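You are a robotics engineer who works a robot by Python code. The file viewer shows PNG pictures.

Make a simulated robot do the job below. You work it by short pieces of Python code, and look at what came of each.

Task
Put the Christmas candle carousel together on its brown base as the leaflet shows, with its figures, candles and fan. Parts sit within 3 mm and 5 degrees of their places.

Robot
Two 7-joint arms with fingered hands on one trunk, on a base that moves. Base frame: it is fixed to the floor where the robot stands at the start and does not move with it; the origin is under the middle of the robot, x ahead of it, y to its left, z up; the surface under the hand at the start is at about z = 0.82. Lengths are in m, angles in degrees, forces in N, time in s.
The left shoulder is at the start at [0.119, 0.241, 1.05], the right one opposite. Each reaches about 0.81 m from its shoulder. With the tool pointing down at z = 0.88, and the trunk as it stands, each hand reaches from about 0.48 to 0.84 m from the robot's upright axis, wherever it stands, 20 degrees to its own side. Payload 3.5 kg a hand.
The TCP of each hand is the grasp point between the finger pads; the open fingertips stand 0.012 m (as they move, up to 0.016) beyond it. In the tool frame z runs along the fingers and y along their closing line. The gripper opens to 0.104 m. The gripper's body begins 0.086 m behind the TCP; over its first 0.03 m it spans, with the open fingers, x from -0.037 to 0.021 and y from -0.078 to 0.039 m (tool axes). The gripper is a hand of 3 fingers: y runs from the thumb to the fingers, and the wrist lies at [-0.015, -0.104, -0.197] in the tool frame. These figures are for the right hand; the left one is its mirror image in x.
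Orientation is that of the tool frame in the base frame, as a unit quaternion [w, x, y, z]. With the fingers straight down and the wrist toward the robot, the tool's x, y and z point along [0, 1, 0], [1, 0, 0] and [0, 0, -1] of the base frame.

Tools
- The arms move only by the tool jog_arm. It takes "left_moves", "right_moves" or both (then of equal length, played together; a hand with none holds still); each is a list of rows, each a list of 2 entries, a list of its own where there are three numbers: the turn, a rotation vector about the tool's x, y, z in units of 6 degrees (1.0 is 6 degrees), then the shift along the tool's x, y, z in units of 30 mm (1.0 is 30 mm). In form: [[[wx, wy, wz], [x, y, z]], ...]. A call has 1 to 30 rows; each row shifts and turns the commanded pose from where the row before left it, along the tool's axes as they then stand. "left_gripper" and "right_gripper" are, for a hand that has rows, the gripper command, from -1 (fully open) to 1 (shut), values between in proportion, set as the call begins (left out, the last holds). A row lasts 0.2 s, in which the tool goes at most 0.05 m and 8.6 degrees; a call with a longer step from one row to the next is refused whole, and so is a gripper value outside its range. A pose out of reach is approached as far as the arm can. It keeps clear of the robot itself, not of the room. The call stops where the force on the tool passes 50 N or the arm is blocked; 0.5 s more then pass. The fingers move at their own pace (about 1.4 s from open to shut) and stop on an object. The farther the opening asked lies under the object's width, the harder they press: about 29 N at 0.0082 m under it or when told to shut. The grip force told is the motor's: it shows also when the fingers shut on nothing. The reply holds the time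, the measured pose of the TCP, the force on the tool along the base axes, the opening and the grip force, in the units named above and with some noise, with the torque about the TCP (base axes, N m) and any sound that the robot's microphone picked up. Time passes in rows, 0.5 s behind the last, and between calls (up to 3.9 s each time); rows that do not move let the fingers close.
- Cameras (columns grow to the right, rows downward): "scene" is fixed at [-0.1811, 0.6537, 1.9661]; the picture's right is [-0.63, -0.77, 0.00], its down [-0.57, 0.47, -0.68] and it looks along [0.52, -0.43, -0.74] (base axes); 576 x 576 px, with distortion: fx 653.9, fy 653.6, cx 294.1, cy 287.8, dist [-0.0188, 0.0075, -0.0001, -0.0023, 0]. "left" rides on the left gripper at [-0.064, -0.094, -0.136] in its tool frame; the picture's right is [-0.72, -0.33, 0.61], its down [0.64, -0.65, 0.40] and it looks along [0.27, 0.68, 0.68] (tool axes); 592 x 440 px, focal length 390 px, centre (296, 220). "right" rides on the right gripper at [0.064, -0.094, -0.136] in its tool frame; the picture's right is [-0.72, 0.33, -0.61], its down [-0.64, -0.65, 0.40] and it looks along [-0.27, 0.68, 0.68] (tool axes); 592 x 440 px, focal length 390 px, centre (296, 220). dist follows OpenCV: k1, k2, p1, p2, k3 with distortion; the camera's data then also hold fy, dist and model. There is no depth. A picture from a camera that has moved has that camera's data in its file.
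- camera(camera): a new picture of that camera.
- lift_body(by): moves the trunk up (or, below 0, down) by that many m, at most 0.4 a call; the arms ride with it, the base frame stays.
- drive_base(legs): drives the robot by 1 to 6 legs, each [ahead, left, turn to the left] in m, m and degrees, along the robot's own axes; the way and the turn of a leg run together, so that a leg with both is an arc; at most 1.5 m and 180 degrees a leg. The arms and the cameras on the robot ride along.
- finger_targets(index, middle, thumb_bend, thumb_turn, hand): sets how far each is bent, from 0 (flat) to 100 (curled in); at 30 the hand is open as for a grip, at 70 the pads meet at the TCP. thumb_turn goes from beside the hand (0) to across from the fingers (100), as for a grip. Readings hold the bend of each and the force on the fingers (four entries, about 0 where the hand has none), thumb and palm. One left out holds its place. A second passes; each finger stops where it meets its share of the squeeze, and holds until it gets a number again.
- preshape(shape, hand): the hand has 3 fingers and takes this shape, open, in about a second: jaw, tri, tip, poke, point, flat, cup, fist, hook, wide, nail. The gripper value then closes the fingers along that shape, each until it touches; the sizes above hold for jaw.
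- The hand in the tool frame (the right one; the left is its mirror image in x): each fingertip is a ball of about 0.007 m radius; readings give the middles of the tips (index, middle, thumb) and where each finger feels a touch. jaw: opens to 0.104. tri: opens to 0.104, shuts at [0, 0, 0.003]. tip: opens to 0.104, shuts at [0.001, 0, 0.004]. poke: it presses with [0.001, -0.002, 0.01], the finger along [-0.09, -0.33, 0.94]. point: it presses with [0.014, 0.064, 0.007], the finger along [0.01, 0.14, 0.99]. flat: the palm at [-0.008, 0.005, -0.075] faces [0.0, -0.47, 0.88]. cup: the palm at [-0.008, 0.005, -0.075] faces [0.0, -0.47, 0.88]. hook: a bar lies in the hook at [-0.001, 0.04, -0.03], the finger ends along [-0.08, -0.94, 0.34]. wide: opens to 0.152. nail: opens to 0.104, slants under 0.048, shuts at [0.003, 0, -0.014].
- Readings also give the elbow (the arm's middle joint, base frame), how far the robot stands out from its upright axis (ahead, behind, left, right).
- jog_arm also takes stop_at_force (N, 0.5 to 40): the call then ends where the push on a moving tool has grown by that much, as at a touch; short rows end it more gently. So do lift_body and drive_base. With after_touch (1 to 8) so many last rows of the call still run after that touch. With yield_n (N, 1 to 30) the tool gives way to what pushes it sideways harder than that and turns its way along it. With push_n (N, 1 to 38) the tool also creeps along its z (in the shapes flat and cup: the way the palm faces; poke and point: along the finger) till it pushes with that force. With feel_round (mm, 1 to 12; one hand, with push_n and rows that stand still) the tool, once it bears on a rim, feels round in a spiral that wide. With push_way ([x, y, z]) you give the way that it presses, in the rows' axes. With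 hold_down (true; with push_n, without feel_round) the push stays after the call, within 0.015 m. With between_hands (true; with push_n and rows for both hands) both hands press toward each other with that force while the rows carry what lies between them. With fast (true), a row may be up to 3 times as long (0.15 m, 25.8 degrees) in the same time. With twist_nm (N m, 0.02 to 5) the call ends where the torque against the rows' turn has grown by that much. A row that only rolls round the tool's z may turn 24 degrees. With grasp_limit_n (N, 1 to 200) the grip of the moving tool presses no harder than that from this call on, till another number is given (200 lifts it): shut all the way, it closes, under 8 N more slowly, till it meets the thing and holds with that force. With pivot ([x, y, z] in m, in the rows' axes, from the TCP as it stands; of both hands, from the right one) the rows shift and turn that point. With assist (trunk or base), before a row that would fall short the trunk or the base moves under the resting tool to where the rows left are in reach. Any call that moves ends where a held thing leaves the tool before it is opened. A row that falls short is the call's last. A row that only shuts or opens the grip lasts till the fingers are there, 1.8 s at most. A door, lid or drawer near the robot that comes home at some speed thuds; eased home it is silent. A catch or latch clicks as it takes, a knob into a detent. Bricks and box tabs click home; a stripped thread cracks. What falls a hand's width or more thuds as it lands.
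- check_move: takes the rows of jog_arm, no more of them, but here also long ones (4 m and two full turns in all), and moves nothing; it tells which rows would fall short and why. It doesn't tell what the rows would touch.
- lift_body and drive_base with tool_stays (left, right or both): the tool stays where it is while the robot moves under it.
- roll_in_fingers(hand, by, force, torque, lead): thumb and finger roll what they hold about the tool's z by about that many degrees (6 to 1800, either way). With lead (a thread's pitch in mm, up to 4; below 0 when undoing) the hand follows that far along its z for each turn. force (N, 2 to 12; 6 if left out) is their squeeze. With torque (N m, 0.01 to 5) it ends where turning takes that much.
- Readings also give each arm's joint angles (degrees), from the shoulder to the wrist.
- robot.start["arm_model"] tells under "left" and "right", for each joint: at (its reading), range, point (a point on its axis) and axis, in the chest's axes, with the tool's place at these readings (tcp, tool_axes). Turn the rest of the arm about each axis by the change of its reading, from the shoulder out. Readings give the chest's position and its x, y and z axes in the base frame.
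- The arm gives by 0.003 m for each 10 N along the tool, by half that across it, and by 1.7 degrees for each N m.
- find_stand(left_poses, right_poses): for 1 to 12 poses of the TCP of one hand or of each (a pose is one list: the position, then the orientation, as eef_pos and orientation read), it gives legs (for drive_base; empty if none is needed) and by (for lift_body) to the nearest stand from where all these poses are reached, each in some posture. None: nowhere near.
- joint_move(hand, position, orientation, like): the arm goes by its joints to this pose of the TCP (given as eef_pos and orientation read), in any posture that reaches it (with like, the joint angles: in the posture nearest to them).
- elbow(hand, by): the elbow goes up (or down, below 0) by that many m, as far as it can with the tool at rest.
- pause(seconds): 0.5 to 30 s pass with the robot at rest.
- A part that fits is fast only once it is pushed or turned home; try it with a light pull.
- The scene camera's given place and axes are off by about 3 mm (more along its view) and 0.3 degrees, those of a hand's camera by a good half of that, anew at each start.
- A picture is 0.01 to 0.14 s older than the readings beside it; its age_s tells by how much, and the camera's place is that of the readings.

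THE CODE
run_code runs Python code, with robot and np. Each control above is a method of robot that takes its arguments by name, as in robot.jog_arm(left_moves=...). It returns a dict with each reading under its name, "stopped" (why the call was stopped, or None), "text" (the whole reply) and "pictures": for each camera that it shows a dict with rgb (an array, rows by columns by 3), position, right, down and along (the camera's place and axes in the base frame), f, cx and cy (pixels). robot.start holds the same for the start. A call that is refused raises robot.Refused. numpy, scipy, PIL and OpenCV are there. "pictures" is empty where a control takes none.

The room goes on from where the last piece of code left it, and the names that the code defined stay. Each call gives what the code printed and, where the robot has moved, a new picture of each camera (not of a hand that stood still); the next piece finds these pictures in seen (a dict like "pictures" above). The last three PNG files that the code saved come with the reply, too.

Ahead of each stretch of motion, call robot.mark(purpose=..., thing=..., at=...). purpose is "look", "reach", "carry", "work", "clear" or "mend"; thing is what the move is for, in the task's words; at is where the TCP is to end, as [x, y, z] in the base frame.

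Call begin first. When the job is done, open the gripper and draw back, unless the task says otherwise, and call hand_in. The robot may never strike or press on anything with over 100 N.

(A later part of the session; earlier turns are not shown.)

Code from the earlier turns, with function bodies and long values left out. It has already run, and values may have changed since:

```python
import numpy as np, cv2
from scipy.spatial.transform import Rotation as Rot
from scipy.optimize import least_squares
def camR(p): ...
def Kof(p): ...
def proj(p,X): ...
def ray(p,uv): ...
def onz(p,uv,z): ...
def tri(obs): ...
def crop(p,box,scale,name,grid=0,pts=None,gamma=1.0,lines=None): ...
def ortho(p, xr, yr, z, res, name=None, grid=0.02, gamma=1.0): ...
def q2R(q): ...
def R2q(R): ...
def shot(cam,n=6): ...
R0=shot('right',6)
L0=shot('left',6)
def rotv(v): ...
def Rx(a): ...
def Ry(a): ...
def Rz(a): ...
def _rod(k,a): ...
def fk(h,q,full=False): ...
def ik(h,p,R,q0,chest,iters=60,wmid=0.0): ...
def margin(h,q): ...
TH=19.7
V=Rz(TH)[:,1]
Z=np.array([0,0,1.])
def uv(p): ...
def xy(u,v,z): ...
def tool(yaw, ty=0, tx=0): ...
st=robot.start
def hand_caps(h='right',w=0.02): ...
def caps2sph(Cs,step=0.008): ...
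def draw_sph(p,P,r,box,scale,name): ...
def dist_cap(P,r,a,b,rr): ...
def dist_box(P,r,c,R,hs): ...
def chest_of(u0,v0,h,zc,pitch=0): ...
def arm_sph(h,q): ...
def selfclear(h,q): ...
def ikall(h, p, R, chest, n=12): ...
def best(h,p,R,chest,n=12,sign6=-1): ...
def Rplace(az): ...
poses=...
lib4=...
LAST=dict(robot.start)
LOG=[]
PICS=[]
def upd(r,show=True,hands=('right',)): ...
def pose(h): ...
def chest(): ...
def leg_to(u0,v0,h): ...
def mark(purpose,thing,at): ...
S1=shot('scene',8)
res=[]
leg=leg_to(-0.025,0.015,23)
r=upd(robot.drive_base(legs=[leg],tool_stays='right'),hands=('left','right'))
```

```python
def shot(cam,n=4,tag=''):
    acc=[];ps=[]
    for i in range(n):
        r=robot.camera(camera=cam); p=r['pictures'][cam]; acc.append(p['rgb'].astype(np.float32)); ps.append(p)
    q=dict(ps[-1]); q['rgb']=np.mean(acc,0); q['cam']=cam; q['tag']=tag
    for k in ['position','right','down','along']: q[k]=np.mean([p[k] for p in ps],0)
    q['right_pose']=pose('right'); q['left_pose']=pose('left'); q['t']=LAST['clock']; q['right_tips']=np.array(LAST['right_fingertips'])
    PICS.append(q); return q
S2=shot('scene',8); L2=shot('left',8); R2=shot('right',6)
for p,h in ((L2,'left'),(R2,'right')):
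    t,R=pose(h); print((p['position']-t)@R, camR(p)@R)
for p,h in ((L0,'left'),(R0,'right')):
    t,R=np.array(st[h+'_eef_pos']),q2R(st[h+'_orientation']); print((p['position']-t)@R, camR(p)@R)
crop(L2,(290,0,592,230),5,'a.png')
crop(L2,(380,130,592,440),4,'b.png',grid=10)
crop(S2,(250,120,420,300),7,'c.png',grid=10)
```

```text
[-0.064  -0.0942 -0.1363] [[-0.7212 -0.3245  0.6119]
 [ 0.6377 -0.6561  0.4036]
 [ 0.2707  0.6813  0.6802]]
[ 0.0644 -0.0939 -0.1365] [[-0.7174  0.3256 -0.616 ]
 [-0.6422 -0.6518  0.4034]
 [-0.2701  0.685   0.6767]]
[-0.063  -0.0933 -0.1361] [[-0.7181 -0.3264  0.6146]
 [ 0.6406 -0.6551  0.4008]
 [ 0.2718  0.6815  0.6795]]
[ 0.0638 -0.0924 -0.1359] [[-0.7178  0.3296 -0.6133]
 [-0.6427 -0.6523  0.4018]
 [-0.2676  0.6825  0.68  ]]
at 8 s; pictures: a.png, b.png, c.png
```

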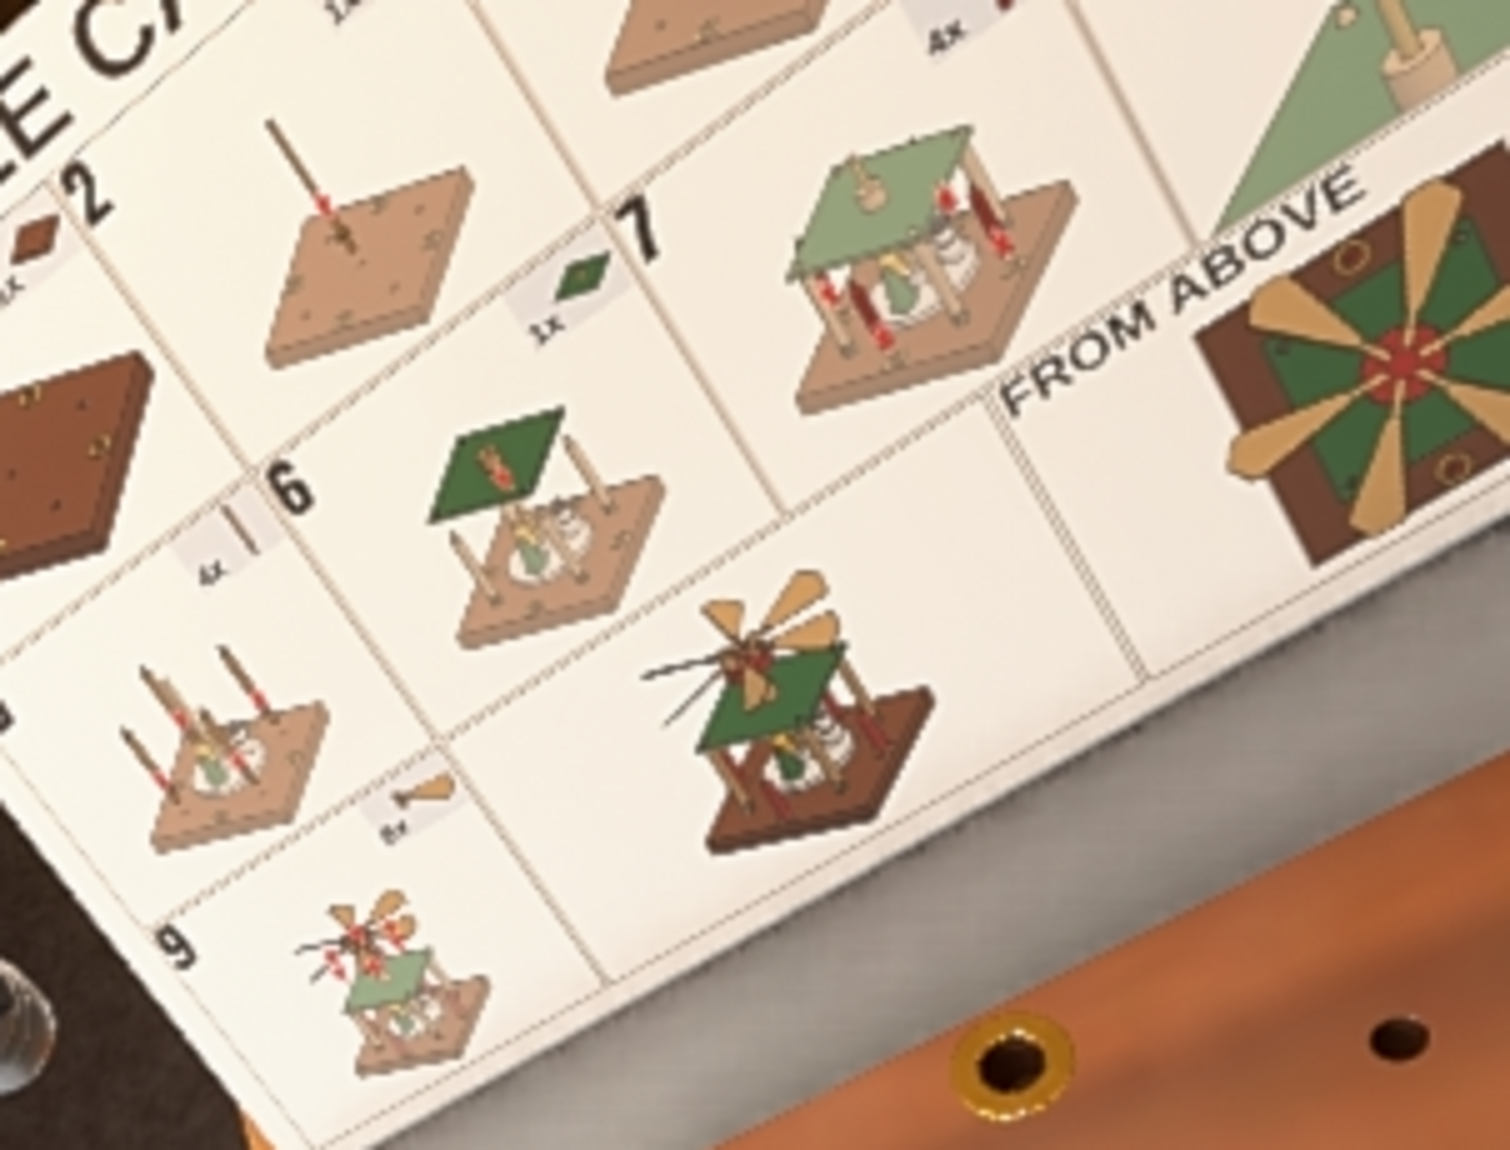

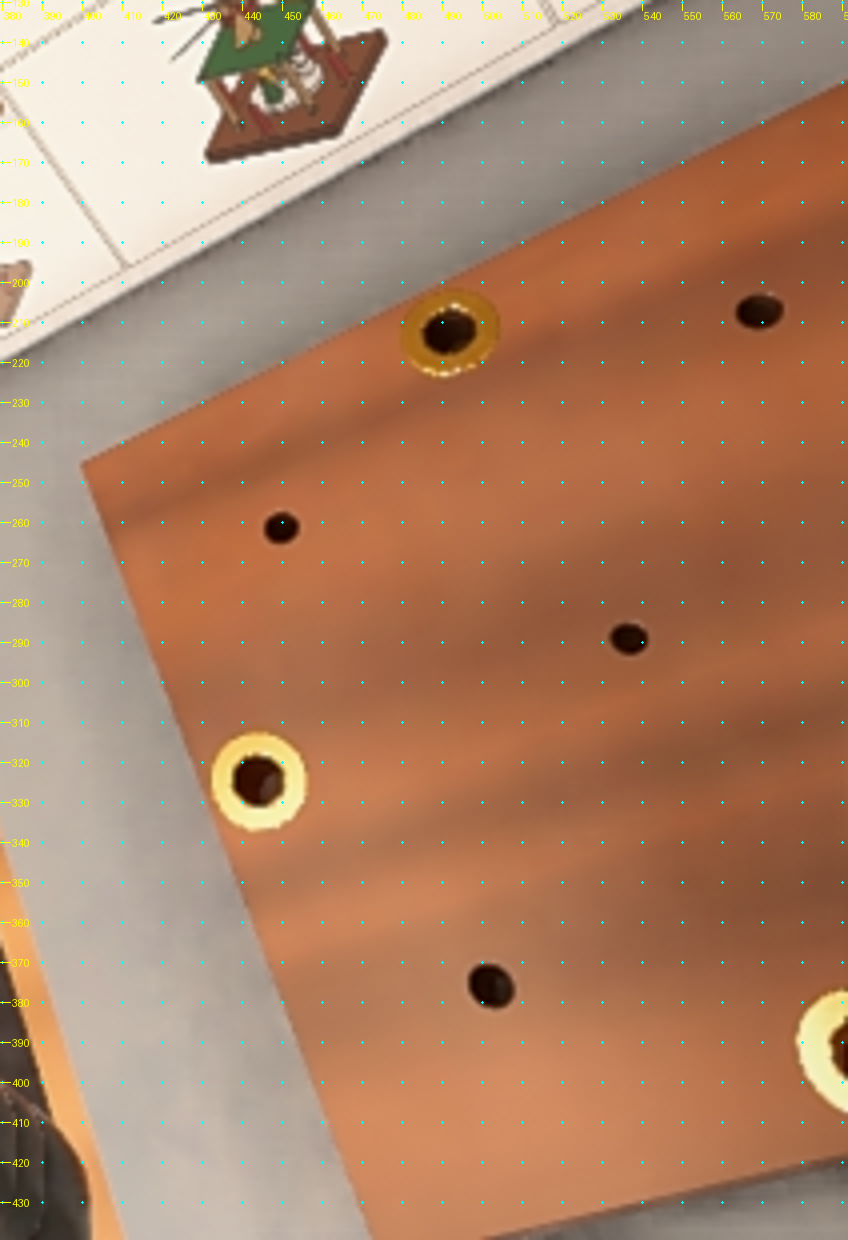

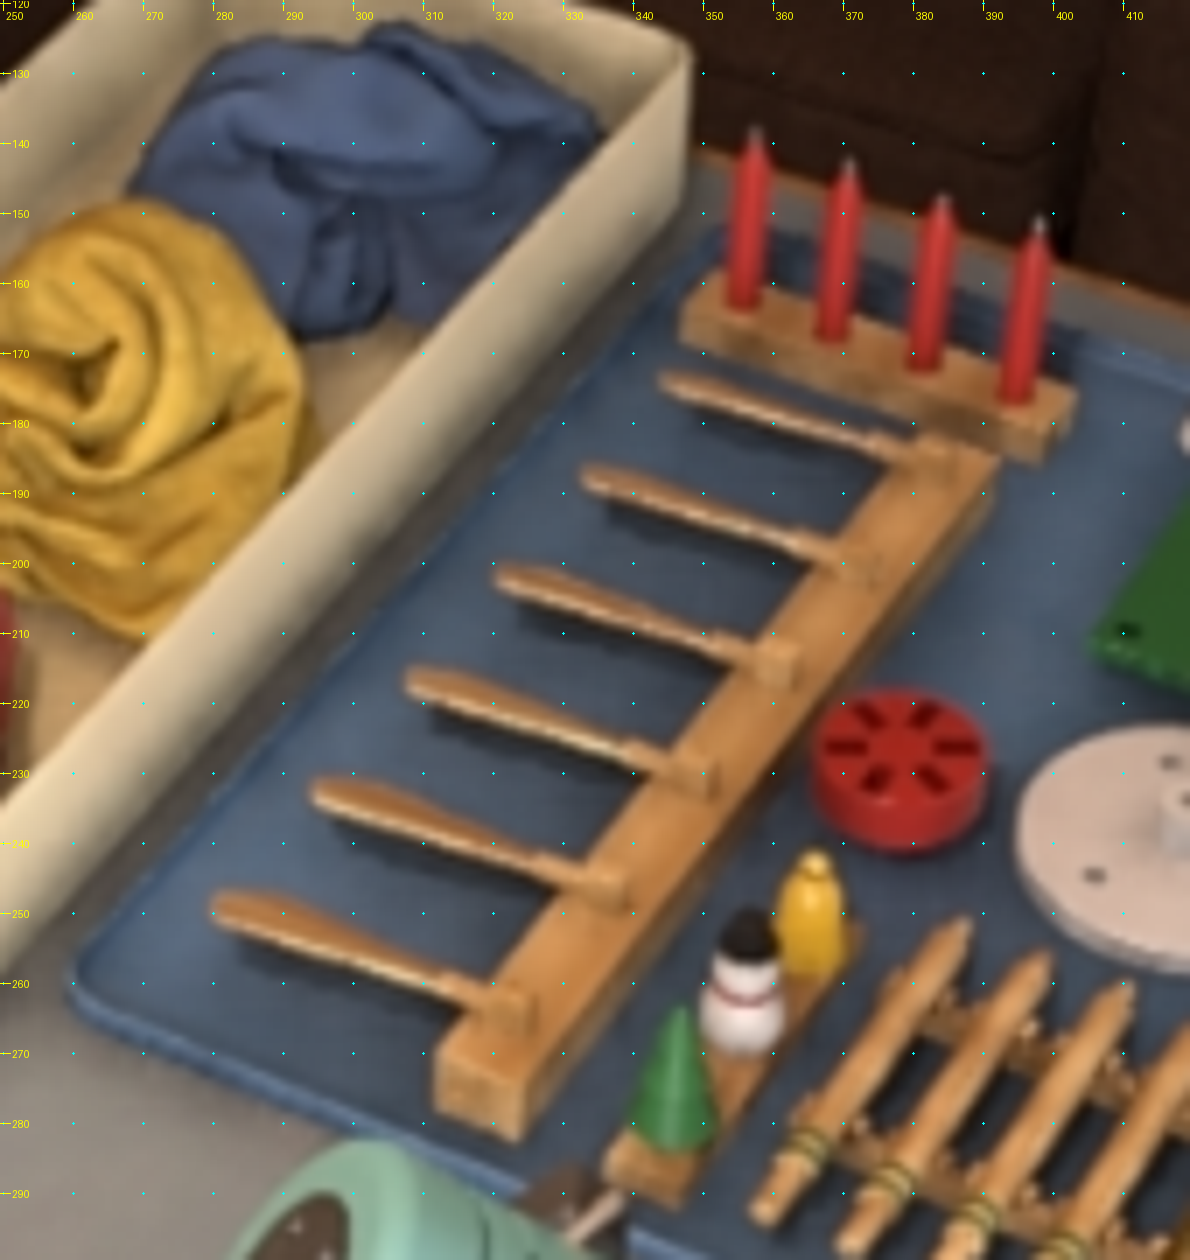

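```python
lib5=r'''
from scipy.ndimage import map_coordinates, gaussian_filter
def samp(p,uv_):
    im=p['rgb']; return np.stack([map_coordinates(im[...,c],[uv_[...,1],uv_[...,0]],order=1,mode='nearest') for c in range(3)],-1)
def circ(p,X,r,win=0.0025,n=48,axis=(0,0,1),iters=3,arc=None,verbose=False):
    # fit a circle (plane through X normal to axis) to strongest radial colour edge; returns centre, radius, rms, pixel of centre
    X=np.array(X,float); a=np.array(axis,float); a/=np.linalg.norm(a); e1=np.cross(V,a) if abs(a@V)<0.9 else np.cross(a,Z); e1/=np.linalg.norm(e1); e2=np.cross(a,e1)
    th=np.linspace(0,2*np.pi,n,endpoint=False) if arc is None else np.radians(np.concatenate([np.linspace(a0,a1,max(4,int(n*(a1-a0)/360))) for a0,a1 in np.atleast_2d(arc)]))
    D=np.cos(th)[:,None]*e1+np.sin(th)[:,None]*e2
    for it in range(iters):
        s=np.linspace(max(r-win,0.0003),r+win,41); Pp=X+D[:,None,:]*s[None,:,None]
        c=samp(p,proj(p,Pp.reshape(-1,3)).reshape(len(th),len(s),2))
        g=np.linalg.norm(np.gradient(gaussian_filter(c,(0,2,0)),axis=1),axis=2)
        w=np.clip(g-0.6*g.max(1,keepdims=True),0,None); k=g.argmax(1)
        w*=np.abs(np.arange(len(s))[None]-k[:,None])<10
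        se=(w*s).sum(1)/(w.sum(1)+1e-9)
        A=np.c_[np.cos(th),np.sin(th),np.ones(len(th))]
        f=least_squares(lambda x:(A@x-se)*1000,[0,0,r],loss='soft_l1',f_scale=0.15); x=f.x
        X=X+x[0]*e1+x[1]*e2; r=x[2]
    return X,r,np.median(np.abs(f.fun)),proj(p,X)[0]
def dark(p,px,rad):
    im=p['rgb'].sum(2); c=np.array(px,float)
    for it in range(4):
        u0,v0=int(round(c[0])),int(round(c[1])); R_=int(rad+2)
        vv,uu=np.mgrid[v0-R_:v0+R_+1,u0-R_:u0+R_+1]; W=im[vv,uu]; d=np.hypot(uu-c[0],vv-c[1])
        ring=(d>rad)&(d<=rad+2); A=np.c_[uu[ring]-c[0],vv[ring]-c[1],np.ones(ring.sum())]; k=np.linalg.lstsq(A,W[ring],rcond=None)[0]
        bg=k[0]*(uu-c[0])+k[1]*(vv-c[1])+k[2]; rel=1-W/bg; m=rel[d<=rad].max()
        w=np.clip((rel/m-0.25)/0.4,0,1)*(d<=rad); c=np.array([(w*uu).sum(),(w*vv).sum()])/w.sum()
    return c
'''
open('lib5.py','w').write(lib5); exec(lib5)
obs={}
Lpx={'C':(536.7,289),'FL':(449.8,261.3),'FR':(569.4,207.2),'NL':(502.3,375.8),'cF':(491.8,212),'cL':(444,324.6)}
Spx={'C':(244.4,428.8),'FL':(196.1,439.5),'FR':(235.6,389.4),'NL':(254.3,472.4),'NR':(291.4,418.8),'cF':(202.3,406),'cL':(214,470),'cN':(288.8,453.3)}
for k in Spx:
    s_=dark(S1,Spx[k],4.5 if k[0]=='c' else 3.8); obs[('S1',k)]=s_
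    if k in Lpx:
        X,r_,e,px=circ(L2,onz(L2,Lpx[k],0.84),0.007 if k[0]=='c' else 0.005); obs[('L2',k)]=px
        Xt,er=tri([(S1,s_),(L2,px)]); print(k,uv(X),round(r_*2000,2),round(e,2),'tri',uv(Xt),er, 'S',uv(onz(S1,s_,0.84)))
    else: print(k,'S',uv(onz(S1,s_,0.84)))
for k,px in (('A',(180.5,301.2)),('B',(242.2,319.1)),('C',(201.6,373.7))):
    X=onz(R0,px,0.832); a=circ(R0,X,0.004); b=circ(R2,X,0.004); print(k,uv(a[0]),uv(b[0]),a[1]*2,b[1]*2)
```

```text
C [0.4676 0.1644 0.84  ] 8.21 0.08 tri [0.4678 0.1645 0.8434] [array([0.5, 0.4]), array([-0.9, -1.1])] S [0.4705 0.1629 0.84  ]
FL [0.5352 0.2317 0.84  ] 10.05 0.09 tri [0.535  0.2313 0.843 ] [array([0.4, 0.4]), array([-0.4, -0.8])] S [0.5375 0.2299 0.84  ]
FR [0.5351 0.0969 0.84  ] 10.17 0.13 tri [0.5353 0.097  0.8417] [array([0.3, 0.4]), array([-0.5, -0.8])] S [0.5371 0.0958 0.84  ]
NL [0.4003 0.2318 0.84  ] 10.39 0.06 tri [0.4008 0.2314 0.8443] [array([0.6, 0.3]), array([-1. , -1.2])] S [0.4035 0.2299 0.84  ]
NR S [0.4036 0.0968 0.84  ]
cF [0.5699 0.1643 0.84  ] 14.4 0.11 tri [0.5702 0.1642 0.8408] [array([0.2, 0.3]), array([-0.2, -0.5])] S [0.5712 0.1636 0.84  ]
cL [0.4678 0.2667 0.84  ] 14.71 0.14 tri [0.4678 0.266  0.8437] [array([0.5, 0.4]), array([-0.6, -0.9])] S [0.4703 0.2646 0.84  ]
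cN S [0.3681 0.1649 0.84  ]
A [ 0.4137 -0.4826  0.832 ] [ 0.4127 -0.484   0.832 ] 0.008146821228737009 0.008184172814848149
B [ 0.4147 -0.5523  0.832 ] [ 0.4138 -0.5541  0.832 ] 0.00813336960433393 0.008161014100473972
C [ 0.3535 -0.5185  0.832 ] [ 0.3526 -0.5199  0.832 ] 0.008270168240118786 0.008296522101162383
at 8 s; pictures: none, as the robot has not moved
```

```python
def withpose(p,t,R,mt,mR):
    q=dict(p); q['position']=t+R@mt; M_=mR@R.T; q['right'],q['down'],q['along']=M_; return q
t2,Rr2=pose('right'); mt=(R2['position']-t2)@Rr2; mR=camR(R2)@Rr2
R0b=withpose(R0,np.array(st['right_eef_pos']),q2R(st['right_orientation']),mt,mR)
for k,px in (('A',(180.5,301.2)),('B',(242.2,319.1)),('C',(201.6,373.7))):
    X=onz(R0b,px,0.832); a=circ(R0b,X,0.004); b=circ(R2,X,0.004); print(k,uv(a[0]),uv(b[0]))
# FK-based
for rr_ in (st,LOG[0],LOG[1]):
    for h in ('left','right'):
        cp,cR=np.array(rr_['chest position']),np.array(rr_['chest axes']).T
        tp,tR=fk(h,rr_[h+'_joint angles']); print(h,(cp+cR@tp-rr_[h+'_eef_pos'])*1000,np.degrees(Rot.from_matrix(cR@tR@q2R(rr_[h+'_orientation']).T).as_rotvec()))
print(st['right_orientation'],LAST['right_orientation'],repr(R2['position']),type(st['right_eef_pos']))
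```

```text
A [ 0.414  -0.4834  0.832 ] [ 0.4127 -0.484   0.832 ]
B [ 0.415  -0.5535  0.832 ] [ 0.4138 -0.5541  0.832 ]
C [ 0.3536 -0.5193  0.832 ] [ 0.3526 -0.5199  0.832 ]
left [ 1.1937  0.8369 -0.628 ] [0.1449 0.0802 0.01  ]
right [ 1.6311 -0.8132 -0.962 ] [-0.1366  0.0578 -0.0395]
left [ 0.2166  1.0069 -1.1371] [0.1216 0.1168 0.0602]
right [-0.2448  0.5552 -0.0279] [-0.1177  0.0748  0.0351]
left [-0.0488 -0.2473 -0.8014] [-0.1213  0.1526  0.159 ]
right [ 0.7637  0.7806 -0.2982] [-0.0826 -0.0341 -0.0539]
[0.0, 0.707, 0.707, 0.001] [-0.001, 0.709, 0.706, 0.0] array([ 0.3802, -0.2477,  1.1875]) <class 'list'>
at 8 s; pictures: none, as the robot has not moved
```

```python
from scipy.optimize import minimize
MT={'right':np.array([0.064,-0.0937,-0.1362]),'left':np.array([-0.0637,-0.0938,-0.1362])}
def orth(M): u_,s_,v_=np.linalg.svd(M); return u_@v_
MR={'right':orth(np.array([[-0.7185,0.3262,-0.6143],[-0.641,-0.6535,0.4025],[-0.27,0.683,0.6787]])),'left':orth(np.array([[0.7185*-1,-0.3262,0.6143],[0.641,-0.6535,0.4025],[0.27,0.683,0.6787]]))}
def vcam(h,t,R):
    M_=MR[h]@R.T; return dict(position=t+R@MT[h],right=M_[0],down=M_[1],along=M_[2],f=390.1,cx=296.,cy=220.)
mask=np.ones((440,592),np.uint8); cv2.fillPoly(mask,[np.array([(0,165),(100,135),(185,120),(215,145),(305,200),(295,240),(295,320),(375,370),(410,420),(410,440),(0,440)])],0)
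mask[0]=0;mask[-1]=0;mask[:,0]=0;mask[:,-1]=0
from scipy.ndimage import distance_transform_edt as edt
big=np.zeros((1440,1592),np.uint8); big[500:940,500:1092]=mask; SD=edt(big)-edt(1-big)
cu,cv=0.468,0.164
key=[xy(cu+a,cv+b,z) for a,b in ((.067,.067),(.067,-.067),(-.067,.067),(-.067,-.067)) for z in (0.84,1.0)]+[xy(cu+a,cv+b,0.84) for a,b in ((.102,0),(-.102,0),(0,.102),(0,-.102))]+[xy(cu+a,cv+b,1.10) for a,b in ((.04,0),(-.04,0),(0,.04),(0,-.04))]
key=np.array(key)
chF=chest_of(-0.025,0.015,23,1.2185,6.7)
Ph,rh=caps2sph(hand_caps('left',0.104))
outs=[]
for az in (-60,-68):
 for dist,zc in ((0.34,1.08),(0.37,1.1),(0.40,1.1)):
  cp=xy(cu-dist*np.cos(np.radians(az)),cv-dist*np.sin(np.radians(az)),zc)
  for roll in range(-180,180,20):
    al=xy(cu,cv,0.95)-cp; al/=np.linalg.norm(al); rt=np.cross(al,Z); rt/=np.linalg.norm(rt); Mc=np.array([rt,np.cross(al,rt),al])
    def mk(x):
        M_=(Rx(x[0])@Ry(x[1])@Rz(roll))@Mc; R=M_.T@MR['left']; return cp-R@MT['left'],R
    def cost(x):
        t,R=mk(x); px=proj(vcam('left',t,R),key); return -map_coordinates(SD,[px[:,1]+500,px[:,0]+500],order=1,mode='nearest').min()
    f=minimize(cost,[5,20],method='Nelder-Mead',options=dict(xatol=0.3,fatol=0.3,initial_simplex=[[5,20],[10,20],[5,25]])); t,R=mk(f.x)
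    b=best('left',t,R,chF); P=Ph@R.T+t; dd=(np.linalg.norm((P-xy(cu,cv,0))[:,:2],axis=1)-rh).min()
    if b[0]>10 and -f.fun>-5: outs.append((az,dist,zc,roll,t,R)); print(len(outs)-1,az,dist,zc,roll,'pxm',round(-f.fun),'ik',round(b[0]),b[1].round(0),'dist',round(dd,3),'minz',round((P[:,2]-rh).min(),3),'turn',round(np.degrees(Rot.from_matrix(R@(Rz(10)@pose('left')[1]).T).magnitude())))
```

```text
0 -60 0.34 1.08 -180 pxm 8 ik 22 [ 78.  68. -85. 118. 142. -38. 149.] dist 0.165 minz 0.996 turn 164
1 -60 0.34 1.08 -160 pxm 1 ik 13 [  30.   18.    1.  116.   89.  -95. -159.] dist 0.144 minz 1.026 turn 178
2 -60 0.34 1.08 -80 pxm 4 ik 35 [ 54.  36. -31.  90.  97. -69. -85.] dist 0.136 minz 1.009 turn 106
3 -60 0.34 1.08 -60 pxm 3 ik 35 [ 57.  34. -33.  80. 108. -76. -78.] dist 0.127 minz 0.988 turn 101
4 -60 0.34 1.08 -20 pxm 3 ik 35 [ 55.  33. -33.  69. 112. -75. -50.] dist 0.151 minz 0.956 turn 78
5 -60 0.34 1.08 0 pxm 7 ik 35 [ 47.  26. -16.  70.  99. -79. -32.] dist 0.171 minz 0.951 turn 70
6 -60 0.34 1.08 20 pxm 5 ik 35 [ 46.  34. -29.  72. 110. -72. -15.] dist 0.173 minz 0.947 turn 68
7 -60 0.34 1.08 140 pxm 14 ik 30 [ 16.  29.  -3. 114.  95. -81. 127.] dist 0.163 minz 0.953 turn 135
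8 -60 0.34 1.08 160 pxm 29 ik 26 [ 42.  63. -48. 118. 118. -44. 142.] dist 0.164 minz 0.963 turn 148
9 -60 0.37 1.1 -180 pxm 24 ik 19 [ 81.  73. -85. 118. 145. -43. 148.] dist 0.191 minz 1.015 turn 164
10 -60 0.37 1.1 -160 pxm 18 ik 15 [  31.   21.    5.  116.   93.  -98. -157.] dist 0.172 minz 1.042 turn 178
11 -60 0.37 1.1 -80 pxm 17 ik 35 [ 55.  39. -28.  90. 100. -73. -85.] dist 0.165 minz 1.029 turn 107
12 -60 0.37 1.1 -60 pxm 16 ik 35 [ 58.  37. -31.  80. 109. -79. -77.] dist 0.159 minz 1.006 turn 100
13 -60 0.37 1.1 -40 pxm 6 ik 35 [ 58.  36. -31.  74. 110. -79. -63.] dist 0.17 minz 0.986 turn 87
14 -60 0.37 1.1 -20 pxm 16 ik 35 [ 56.  36. -30.  70. 112. -78. -49.] dist 0.183 minz 0.973 turn 76
15 -60 0.37 1.1 0 pxm 23 ik 35 [ 51.  37. -28.  70. 112. -75. -33.] dist 0.199 minz 0.967 turn 69
16 -60 0.37 1.1 20 pxm 22 ik 35 [ 46.  38. -26.  73. 110. -76. -14.] dist 0.202 minz 0.965 turn 67
17 -60 0.37 1.1 120 pxm 6 ik 35 [ 18.  43.  -8. 108. 113. -76.  99.] dist 0.196 minz 0.96 turn 122
18 -60 0.37 1.1 140 pxm 24 ik 29 [ 17.  44.  -6. 115. 107. -74. 125.] dist 0.195 minz 0.971 turn 134
19 -60 0.37 1.1 160 pxm 40 ik 26 [ 38.  68. -40. 118. 123. -50. 139.] dist 0.195 minz 0.982 turn 148
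20 -60 0.4 1.1 -180 pxm 36 ik 17 [ 39.  71. -36. 116. 135. -56. 155.] dist 0.218 minz 1.019 turn 165
21 -60 0.4 1.1 -160 pxm 26 ik 15 [ -32.  132.    9.  115. -146.  -48.  110.] dist 0.2 minz 1.046 turn 178
22 -60 0.4 1.1 -140 pxm 6 ik 26 [  39.   47.  -14.  110.  113.  -78. -146.] dist 0.19 minz 1.062 turn 164
23 -60 0.4 1.1 -100 pxm -2 ik 35 [  50.   45.  -22.   96.  109.  -69. -105.] dist 0.18 minz 1.072 turn 121
24 -60 0.4 1.1 -80 pxm 25 ik 35 [ 54.  42. -26.  88. 105. -74. -89.] dist 0.193 minz 1.033 turn 106
25 -60 0.4 1.1 -60 pxm 24 ik 35 [ 64.  47. -46.  79. 125. -72. -84.] dist 0.188 minz 1.009 turn 99
26 -60 0.4 1.1 -40 pxm 18 ik 34 [ 64.  45. -47.  71. 130. -75. -73.] dist 0.191 minz 0.994 turn 91
27 -60 0.4 1.1 -20 pxm 25 ik 35 [ 62.  45. -46.  68. 127. -73. -56.] dist 0.211 minz 0.974 turn 77
28 -60 0.4 1.1 0 pxm 34 ik 35 [ 51.  39. -27.  68. 114. -78. -35.] dist 0.224 minz 0.969 turn 69
29 -60 0.4 1.1 20 pxm 32 ik 35 [ 46.  39. -24.  70. 113. -79. -17.] dist 0.228 minz 0.967 turn 68
30 -60 0.4 1.1 40 pxm 7 ik 35 [ 39.  40. -20.  75. 114. -77.   1.] dist 0.227 minz 0.967 turn 73
31 -60 0.4 1.1 60 pxm 0 ik 35 [ 39.  50. -32.  81. 123. -78.  21.] dist 0.227 minz 0.939 turn 82
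32 -60 0.4 1.1 80 pxm 4 ik 35 [ 31.  52. -26.  89. 125. -79.  44.] dist 0.229 minz 0.939 turn 95
33 -60 0.4 1.1 120 pxm 14 ik 35 [ 18.  55. -15. 106. 127. -70.  89.] dist 0.223 minz 0.962 turn 123
34 -60 0.4 1.1 140 pxm 31 ik 32 [ 14.  45.  -1. 112. 112. -77. 121.] dist 0.223 minz 0.974 turn 135
35 -60 0.4 1.1 160 pxm 46 ik 28 [ 19.  58. -12. 116. 118. -64. 141.] dist 0.221 minz 0.988 turn 149
36 -68 0.34 1.08 -180 pxm 7 ik 21 [ 60.  59. -58. 104. 134. -60. 151.] dist 0.166 minz 0.995 turn 159
37 -68 0.34 1.08 -160 pxm 1 ik 11 [ 87.  60. -89. 103. 152. -49. 161.] dist 0.143 minz 1.026 turn 177
38 -68 0.34 1.08 -80 pxm 4 ik 35 [ 63.  31. -36.  73. 103. -76. -97.] dist 0.138 minz 1.008 turn 113
39 -68 0.34 1.08 -60 pxm 7 ik 35 [ 73.  32. -54.  60. 123. -77. -93.] dist 0.132 minz 0.985 turn 106
40 -68 0.34 1.08 -40 pxm -2 ik 33 [ 74.  28. -55.  49. 128. -82. -82.] dist 0.135 minz 0.97 turn 97
41 -68 0.34 1.08 -20 pxm 2 ik 28 [ 68.  23. -39.  43. 115. -86. -64.] dist 0.151 minz 0.955 turn 85
42 -68 0.34 1.08 0 pxm 10 ik 28 [ 65.  25. -38.  43. 116. -82. -48.] dist 0.169 minz 0.951 turn 76
43 -68 0.34 1.08 20 pxm 3 ik 32 [ 60.  27. -36.  47. 113. -82. -28.] dist 0.174 minz 0.947 turn 72
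44 -68 0.34 1.08 140 pxm 14 ik 35 [ 30.  40. -19. 100. 111. -77. 116.] dist 0.162 minz 0.955 turn 132
45 -68 0.34 1.08 160 pxm 28 ik 35 [ 39.  51. -34. 105. 116. -66. 136.] dist 0.165 minz 0.963 turn 143
46 -68 0.37 1.1 -180 pxm 23 ik 22 [ 61.  62. -56. 103. 137. -65. 150.] dist 0.193 minz 1.014 turn 158
47 -68 0.37 1.1 -160 pxm 19 ik 11 [ 90.  63. -90. 102. 153. -54. 161.] dist 0.17 minz 1.043 turn 177
48 -68 0.37 1.1 -80 pxm 17 ik 35 [ 66.  33. -35.  71. 105. -79. -98.] dist 0.166 minz 1.028 turn 113
49 -68 0.37 1.1 -60 pxm 21 ik 34 [ 75.  35. -54.  59. 125. -81. -93.] dist 0.161 minz 1.005 turn 106
50 -68 0.37 1.1 -40 pxm 10 ik 31 [ 76.  31. -55.  48. 127. -84. -81.] dist 0.17 minz 0.986 turn 94
51 -68 0.37 1.1 -20 pxm 16 ik 27 [ 75.  30. -55.  42. 128. -85. -66.] dist 0.182 minz 0.973 turn 84
52 -68 0.37 1.1 0 pxm 26 ik 26 [ 67.  27. -38.  41. 115. -87. -47.] dist 0.197 minz 0.967 turn 75
53 -68 0.37 1.1 20 pxm 21 ik 31 [ 67.  33. -52.  46. 127. -81. -31.] dist 0.204 minz 0.964 turn 71
54 -68 0.37 1.1 120 pxm 4 ik 35 [ 38.  51. -32.  92. 128. -77.  85.] dist 0.196 minz 0.96 turn 119
55 -68 0.37 1.1 140 pxm 24 ik 35 [ 37.  53. -30.  99. 124. -72. 110.] dist 0.194 minz 0.972 turn 131
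56 -68 0.37 1.1 160 pxm 41 ik 35 [ 39.  54. -30. 104. 120. -71. 136.] dist 0.195 minz 0.982 turn 143
57 -68 0.4 1.1 -180 pxm 34 ik 24 [ 58.  65. -53. 100. 140. -69. 146.] dist 0.219 minz 1.018 turn 159
58 -68 0.4 1.1 -160 pxm 28 ik 10 [ -42.  135.   18.   99. -154.  -60.  117.] dist 0.198 minz 1.047 turn 177
59 -68 0.4 1.1 -140 pxm 5 ik 18 [  47.   34.  -10.   94.  108.  -97. -152.] dist 0.191 minz 1.062 turn 170
60 -68 0.4 1.1 -100 pxm -5 ik 35 [  61.   39.  -30.   78.  115.  -78. -117.] dist 0.18 minz 1.071 turn 128
61 -68 0.4 1.1 -80 pxm 26 ik 35 [  73.   42.  -51.   68.  123.  -74. -106.] dist 0.194 minz 1.032 turn 113
62 -68 0.4 1.1 -60 pxm 27 ik 31 [ 76.  36. -53.  55. 128. -84. -96.] dist 0.19 minz 1.008 turn 106
63 -68 0.4 1.1 -40 pxm 21 ik 24 [ 77.  31. -55.  42. 133. -91. -86.] dist 0.189 minz 0.995 turn 99
64 -68 0.4 1.1 -20 pxm 25 ik 20 [ 73.  27. -39.  35. 116. -93. -68.] dist 0.21 minz 0.974 turn 84
65 -68 0.4 1.1 0 pxm 36 ik 19 [ 68.  24. -23.  34. 103. -95. -50.] dist 0.223 minz 0.969 turn 76
66 -68 0.4 1.1 20 pxm 33 ik 24 [ 65.  30. -36.  39. 115. -91. -32.] dist 0.229 minz 0.967 turn 72
67 -68 0.4 1.1 40 pxm 0 ik 26 [ 69.  40. -67.  47. 138. -85. -16.] dist 0.229 minz 0.946 turn 74
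68 -68 0.4 1.1 60 pxm 2 ik 26 [ 64.  45. -63.  57. 138. -87.   6.] dist 0.228 minz 0.938 turn 84
69 -68 0.4 1.1 120 pxm 11 ik 33 [ 37.  52. -29.  88. 131. -82.  82.] dist 0.223 minz 0.962 turn 120
70 -68 0.4 1.1 140 pxm 31 ik 35 [ 35.  55. -26.  96. 128. -77. 107.] dist 0.222 minz 0.976 turn 132
71 -68 0.4 1.1 160 pxm 48 ik 35 [ 37.  56. -26. 100. 125. -75. 132.] dist 0.222 minz 0.987 turn 144
at 8 s; pictures: none, as the robot has not moved
```

```python
def obs_pose(az,dist,zc,roll,key,aim=None):
    cp=xy(cu-dist*np.cos(np.radians(az)),cv-dist*np.sin(np.radians(az)),zc)
    al=(xy(cu,cv,0.95) if aim is None else aim)-cp; al/=np.linalg.norm(al); rt=np.cross(al,Z); rt/=np.linalg.norm(rt); Mc=np.array([rt,np.cross(al,rt),al])
    def mk(x):
        M_=(Rx(x[0])@Ry(x[1])@Rz(roll))@Mc; R=M_.T@MR['left']; return cp-R@MT['left'],R
    def cost(x):
        t,R=mk(x); px=proj(vcam('left',t,R),key); return -map_coordinates(SD,[px[:,1]+500,px[:,0]+500],order=1,mode='nearest').min()
    f=minimize(cost,[5,20],method='Nelder-Mead',options=dict(xatol=0.3,fatol=0.3,initial_simplex=[[5,20],[10,20],[5,25]])); return mk(f.x)+(-f.fun,)
tO,RO,m=obs_pose(-63,0.37,1.10,10,key); print(uv(tO),m,best('left',tO,RO,chF))
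def Rplace(az,ty=25): return tool(TH+az+90,ty-90)
Rpick=tool(TH,25,-15)
for n,p,R in (('sp',xy(0.317,-0.36,0.843),Rpick),('SP',xy(cu,cv,0.92),Rplace(0)),('SP',xy(cu,cv,0.92),Rplace(-20)),('FL',xy(cu+.067,cv+.067,0.94),Rplace(-30)),('FR',xy(cu+.067,cv-.067,0.94),Rplace(0)),('NL',xy(cu-.067,cv+.067,0.94),Rplace(-10)),('NR',xy(cu-.067,cv-.067,0.94),Rplace(-10))):
    b=best('right',p,R,chF); print(n,round(b[0]),b[1].round(0))
leg=leg_to(-0.025,0.015,23); print(leg)
r=upd(robot.drive_base(legs=[[0,0,leg[2]]]),hands=('left','right')); print(LAST['robot x, y, heading'],LAST['chest position'])
```

```text
[0.4012 0.3977 0.9907] 23.069242474152887 (35, array([ 54.7585,  34.6357, -30.7669,  62.3174, 111.9354, -79.4019, -27.8798]))
sp 20 [-46.   4.  60. 114.  98. -55. -41.]
SP 28 [ 21.  16. -49. 116. -22. -57. -30.]
SP 30 [ 39.  12. -69. 107. -33. -85.  -3.]
FL 23 [ 68.  -0. -88.  76.  -9. -89.  20.]
FR 25 [ 18.  21. -31. 119.  -4. -51. -46.]
NL 23 [ 41.   3. -76. 106. -32. -87.  -5.]
NR 11 [ 16.  21. -59. 133. -38. -77. -20.]
[-0.003950208844002692, 0.0019217202008917644, 9.700000000000003]
t=9.2 stopped=None
  left uv [0.3524 0.3042 1.1572] F [-0.3, 0.4, -0.7] M [0.02, -0.01, -0.01] w 0.1036 gf 0.0 q [110.6, 38.3, -76.7, 120.8, 73.7, -97.9, 79.3]
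  right uv [ 0.4141 -0.3859  1.0503] F [0.0, -0.7, -0.7] M [0.02, -0.03, 0.03] w 0.1037 gf 0.1 q [58.8, 141.3, -70.8, 136.7, 75.5, -36.0, 50.4]
[-0.0205, 0.0051, 42.8] [0.007, 0.0345, 1.2181]
at 9 s; pictures: scene, right, left
```

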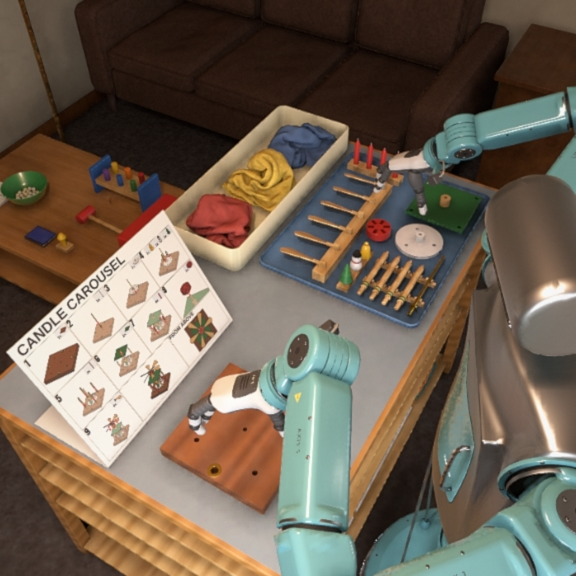

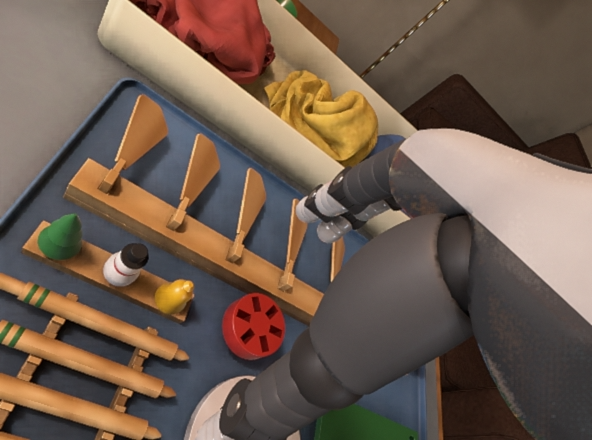

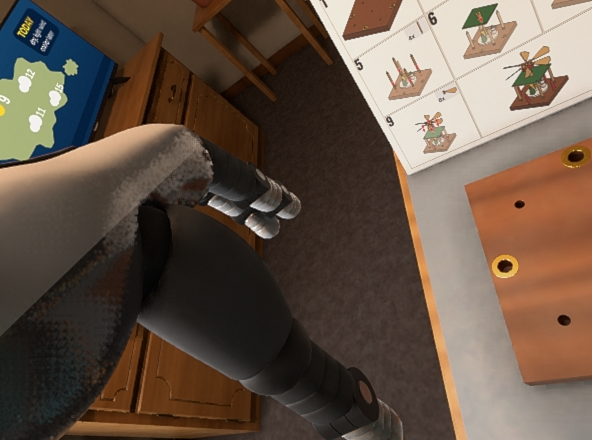

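```python
R3=shot('right',6); L3=shot('left',4)
lib6=r'''
from scipy.interpolate import CubicSpline, PchipInterpolator
from scipy.spatial.transform import RotationSpline, Slerp
CMD={}
def sync(h): CMD[h]=pose(h)
def rows_of(start,ps):
    p,R=start; rows=[]
    for p2,R2 in ps:
        rows.append([list(map(float,np.degrees(Rot.from_matrix(R.T@R2).as_rotvec())/6)),list(map(float,R.T@(p2-p)/0.03))]); p,R=p2,R2
    return rows
def dense(start,wps,blend=0.03,m=240):
    W=[start]+list(wps); P=np.array([w[0] for w in W]); Rs=Rot.from_matrix(np.array([w[1] for w in W]))
    L=np.array([max(np.linalg.norm(P[i+1]-P[i]),0.33*(Rs[i].inv()*Rs[i+1]).magnitude(),1e-6) for i in range(len(W)-1)]); s=np.r_[0,np.cumsum(L)]
    m=max(m,int(s[-1]/0.002)); ss=np.linspace(0,s[-1],m); PP=np.stack([np.interp(ss,s,P[:,k]) for k in range(3)],1); Q=Slerp(s,Rs)(np.clip(ss,0,s[-1])).as_quat()
    for i in range(1,m):
        if Q[i]@Q[i-1]<0: Q[i]*=-1
    if len(W)>2 and blend>0:
        Y=np.c_[PP,Q]; Y2=Y.copy(); k=int(blend/(ss[1]-ss[0]))
        for i in range(m):
            kk=min(k,i,m-1-i); w=kk+1-np.abs(np.arange(-kk,kk+1)); Y2[i]=w@Y[i-kk:i+kk+1]/w.sum()
        PP,Q=Y2[:,:3],Y2[:,3:]
    return PP,Rot.from_quat(Q)
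def sample(PP,RR,step=0.04,n=None,ease=(True,True)):
    d=np.maximum(np.linalg.norm(np.diff(PP,axis=0),axis=1),0.34*(RR[:-1].inv()*RR[1:]).magnitude())+1e-12; s=np.r_[0,np.cumsum(d)]
    def prof(n):
        v=np.ones(n); i=np.arange(n)
        if ease[0]: v=np.minimum(v,(i+1)/2.5)
        if ease[1]: v=np.minimum(v,(n-i)/3.0)
        return v/v.sum()
    if n is None:
        n=1
        while prof(n).max()*s[-1]>step: n+=1
    t=np.clip(np.cumsum(prof(n))*s[-1],0,s[-1])
    Pn=np.stack([np.interp(t,s,PP[:,k]) for k in range(3)],1); Rn=Slerp(s,RR)(t).as_matrix()
    return list(zip(Pn,Rn))
def plan(h,wps,step=0.04,blend=0.03,n=None,ease=(True,True),start=None):
    return sample(*dense(start or CMD[h],wps,blend),step,n,ease)
def chk(**plans):
    r=robot.check_move(**{h+'_moves':rows_of(CMD[h],ps) for h,ps in plans.items()}); print('check:',r['text'].replace('\n',' | ')); return r
def run(plans,show=True,**kw):
    n=len(next(iter(plans.values())))
    r=robot.jog_arm(**{h+'_moves':rows_of(CMD[h],ps) for h,ps in plans.items()},**kw); upd(r,show,tuple(plans))
    for h,ps in plans.items():
        p,R=pose(h); dp=(p-ps[-1][0])*1000; dr=np.degrees(Rot.from_matrix(R@ps[-1][1].T).as_rotvec())
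        if show: print('  ',h,'n',n,'meas-cmd mm',uv(dp).round(1),'deg',uv(dr).round(2))
        CMD[h]=ps[-1]
        if r.get('stopped') or kw.get('push_n') or kw.get('yield_n') or np.linalg.norm(dp)>4: CMD[h]=(p,R if (np.linalg.norm(dr)>0.7) else ps[-1][1]); print('   (resync)')
    return r
def go(wps,h='right',step=0.04,blend=0.03,grip=None,hold=0,n=None,ease=(True,True),**kw):
    if isinstance(wps,tuple): wps=[wps]
    ps=plan(h,wps,step,blend,n,ease); ps=ps+[ps[-1]]*hold
    if grip is not None: kw[h+'_gripper']=float(grip)
    return run({h:ps},**kw)
def still(n=1,h='right',grip=None,**kw):
    if grip is not None: kw[h+'_gripper']=float(grip)
    return run({h:[CMD[h]]*n},**kw)
def gval(w): return 1-2*w/0.104
'''
open('lib6.py','w').write(lib6); exec(lib6)
sync('left'); sync('right')
pl=plan('left',[(tO,RO)],0.04); print(len(pl)); chk(left=pl)
gp=xy(0.3165,-0.358,0.843); pre=gp-0.075*Rpick[:,2]
pr=plan('right',[(pre,Rpick)]); print(len(pr)); chk(right=pr)
for sw,q in ikall('right',pre,Rpick,chest()): print(round(sw),q.round(0),round(selfclear('right',q),3))
print(LAST['right_joint angles'])
crop(R3,(0,190,300,440),5,'a.png',grid=10)
```

```text
12
check: every row is in reach | left fingertips at the last pose, as now bent (base frame): [[0.299, 0.504, 1.009], [0.303, 0.514, 0.996], [0.187, 0.508, 0.974]]
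7
check: every row is in reach | right fingertips at the last pose, as now bent (base frame): [[0.464, -0.24, 0.924], [0.472, -0.253, 0.917], [0.36, -0.284, 0.892]]
15 [ -13.    1.   97.  118.   82. -103.  -34.] 0.036
15 [-13.   1.  97. 118. -98. 103. 146.] 0.036
30 [-25.   0.  88. 118.  89. -90. -33.] 0.035
30 [-25.   0.  88. 118. -91.  90. 147.] 0.035
45 [-38.   2.  80. 118.  96. -76. -33.] 0.038
45 [-38.   2.  80. 118. -84.  76. 147.] 0.038
60 [-50.   4.  72. 118. 104. -63. -36.] 0.046
60 [-50.   4.  72. 118. -76.  63. 144.] 0.046
75 [-61.   9.  65. 118. 114. -51. -41.] 0.059
75 [-61.   9.  65. 118. -66.  51. 139.] 0.059
135 [  74.  143. -132.  118. -149.  -30. -122.] 0.124
135 [  74.  143. -132.  118.   31.   30.   58.] 0.124
[58.8, 141.3, -70.8, 136.7, 75.5, -36.0, 50.4]
at 9 s; pictures: scene, a.png
```

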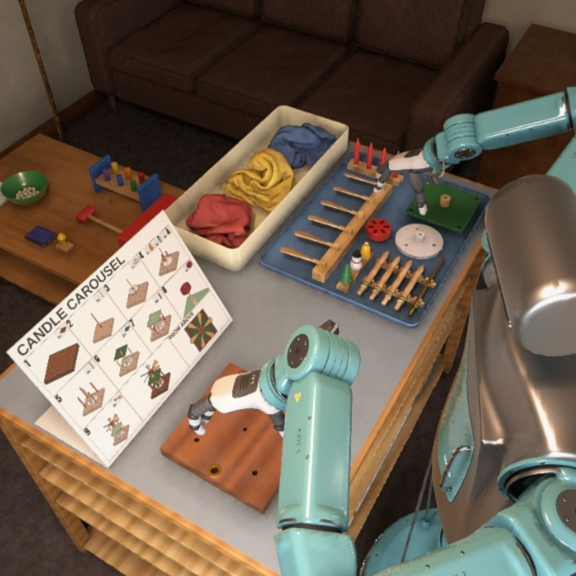

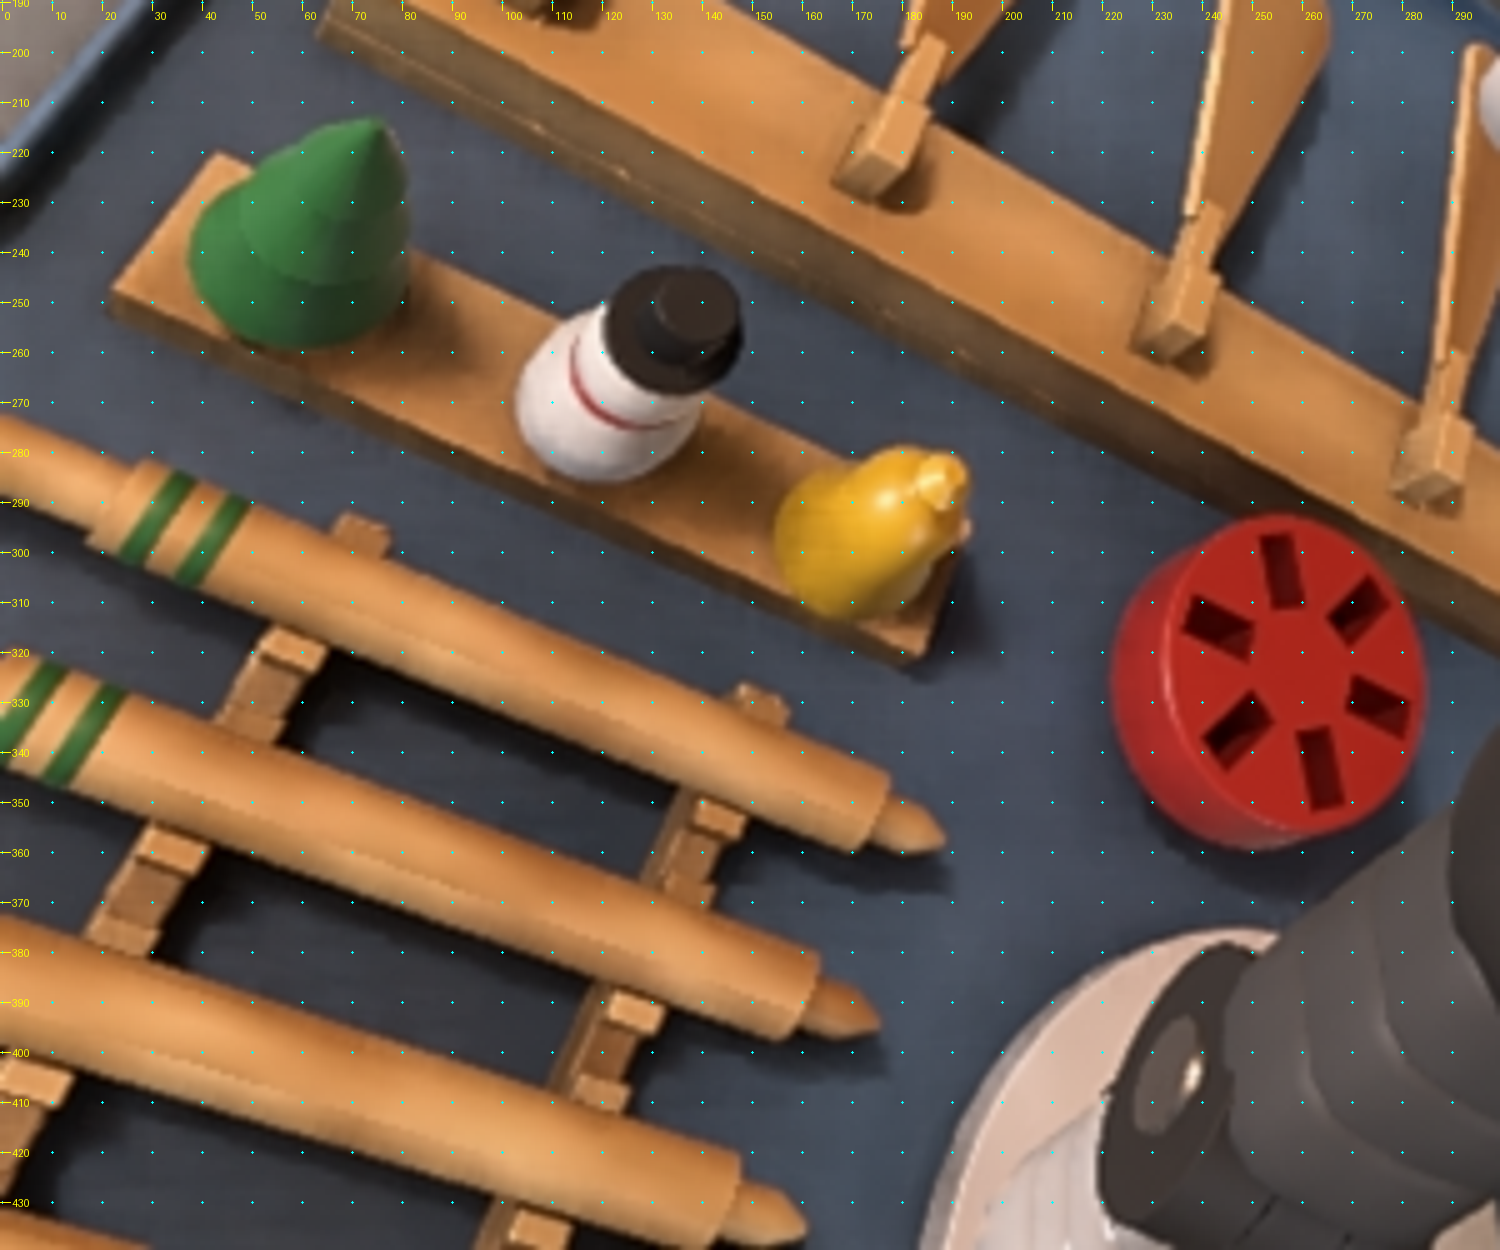

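```python
wp=[(pre,Rpick),(gp,Rpick),(gp+0.08*Z,Rpick),(xy(0.42,-0.1,1.02),Rplace(-10)),(xy(cu,cv,0.97),Rplace(-10)),(xy(cu,cv,0.91),Rplace(-10))]
r=chk(right=wp)
print(r.keys())
for sw,q in ikall('right',gp,Rpick,chest(),23):
    if q[5]<0: print(round(sw),q.round(0),round(selfclear('right',q),3))
```

```text
check: right hand would fall short: row 4, 5, 6 (row 4: joint 4 at its end (1 is at the shoulder); short by 0.217 m and 78.0 degrees; another posture of the arm reaches the last pose; with assist the robot looks for a place from which the rows are in reach) | right fingertips at the last pose, as now bent (base frame): [[0.377, 0.37, 0.905], [0.385, 0.372, 0.92], [0.398, 0.255, 0.91]]
dict_keys(['stopped', 'text', 'right hand would fall short', 'right fingertips at the last pose, as now bent (base frame)', 'pictures'])
-8 [   7.   -5.  104.  115.   63. -112.  -50.] 0.021
0 [   1.   -6.   99.  115.   67. -106.  -48.] 0.018
8 [  -5.   -7.   94.  115.   72. -100.  -45.] 0.016
15 [-11.  -7.  88. 115.  75. -94. -43.] 0.016
22 [-17.  -6.  83. 115.  79. -87. -42.] 0.017
30 [-24.  -5.  78. 115.  83. -81. -41.] 0.019
38 [-29.  -4.  74. 115.  86. -75. -40.] 0.023
45 [-35.  -2.  69. 115.  90. -68. -40.] 0.028
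52 [-41.   0.  64. 115.  94. -61. -40.] 0.034
60 [-46.   3.  60. 115.  98. -55. -41.] 0.042
68 [-51.   6.  56. 115. 102. -49. -42.] 0.05
75 [-56.  10.  53. 115. 108. -42. -45.] 0.06
82 [-61.  14.  49. 115. 114. -36. -48.] 0.07
90 [-66.  18.  46. 115. 123. -30. -54.] 0.08
128 [  91.  139. -145.  115. -147.  -22. -131.] 0.131
135 [  86.  134. -146.  115. -132.  -26. -144.] 0.14
at 9 s; pictures: scene
```

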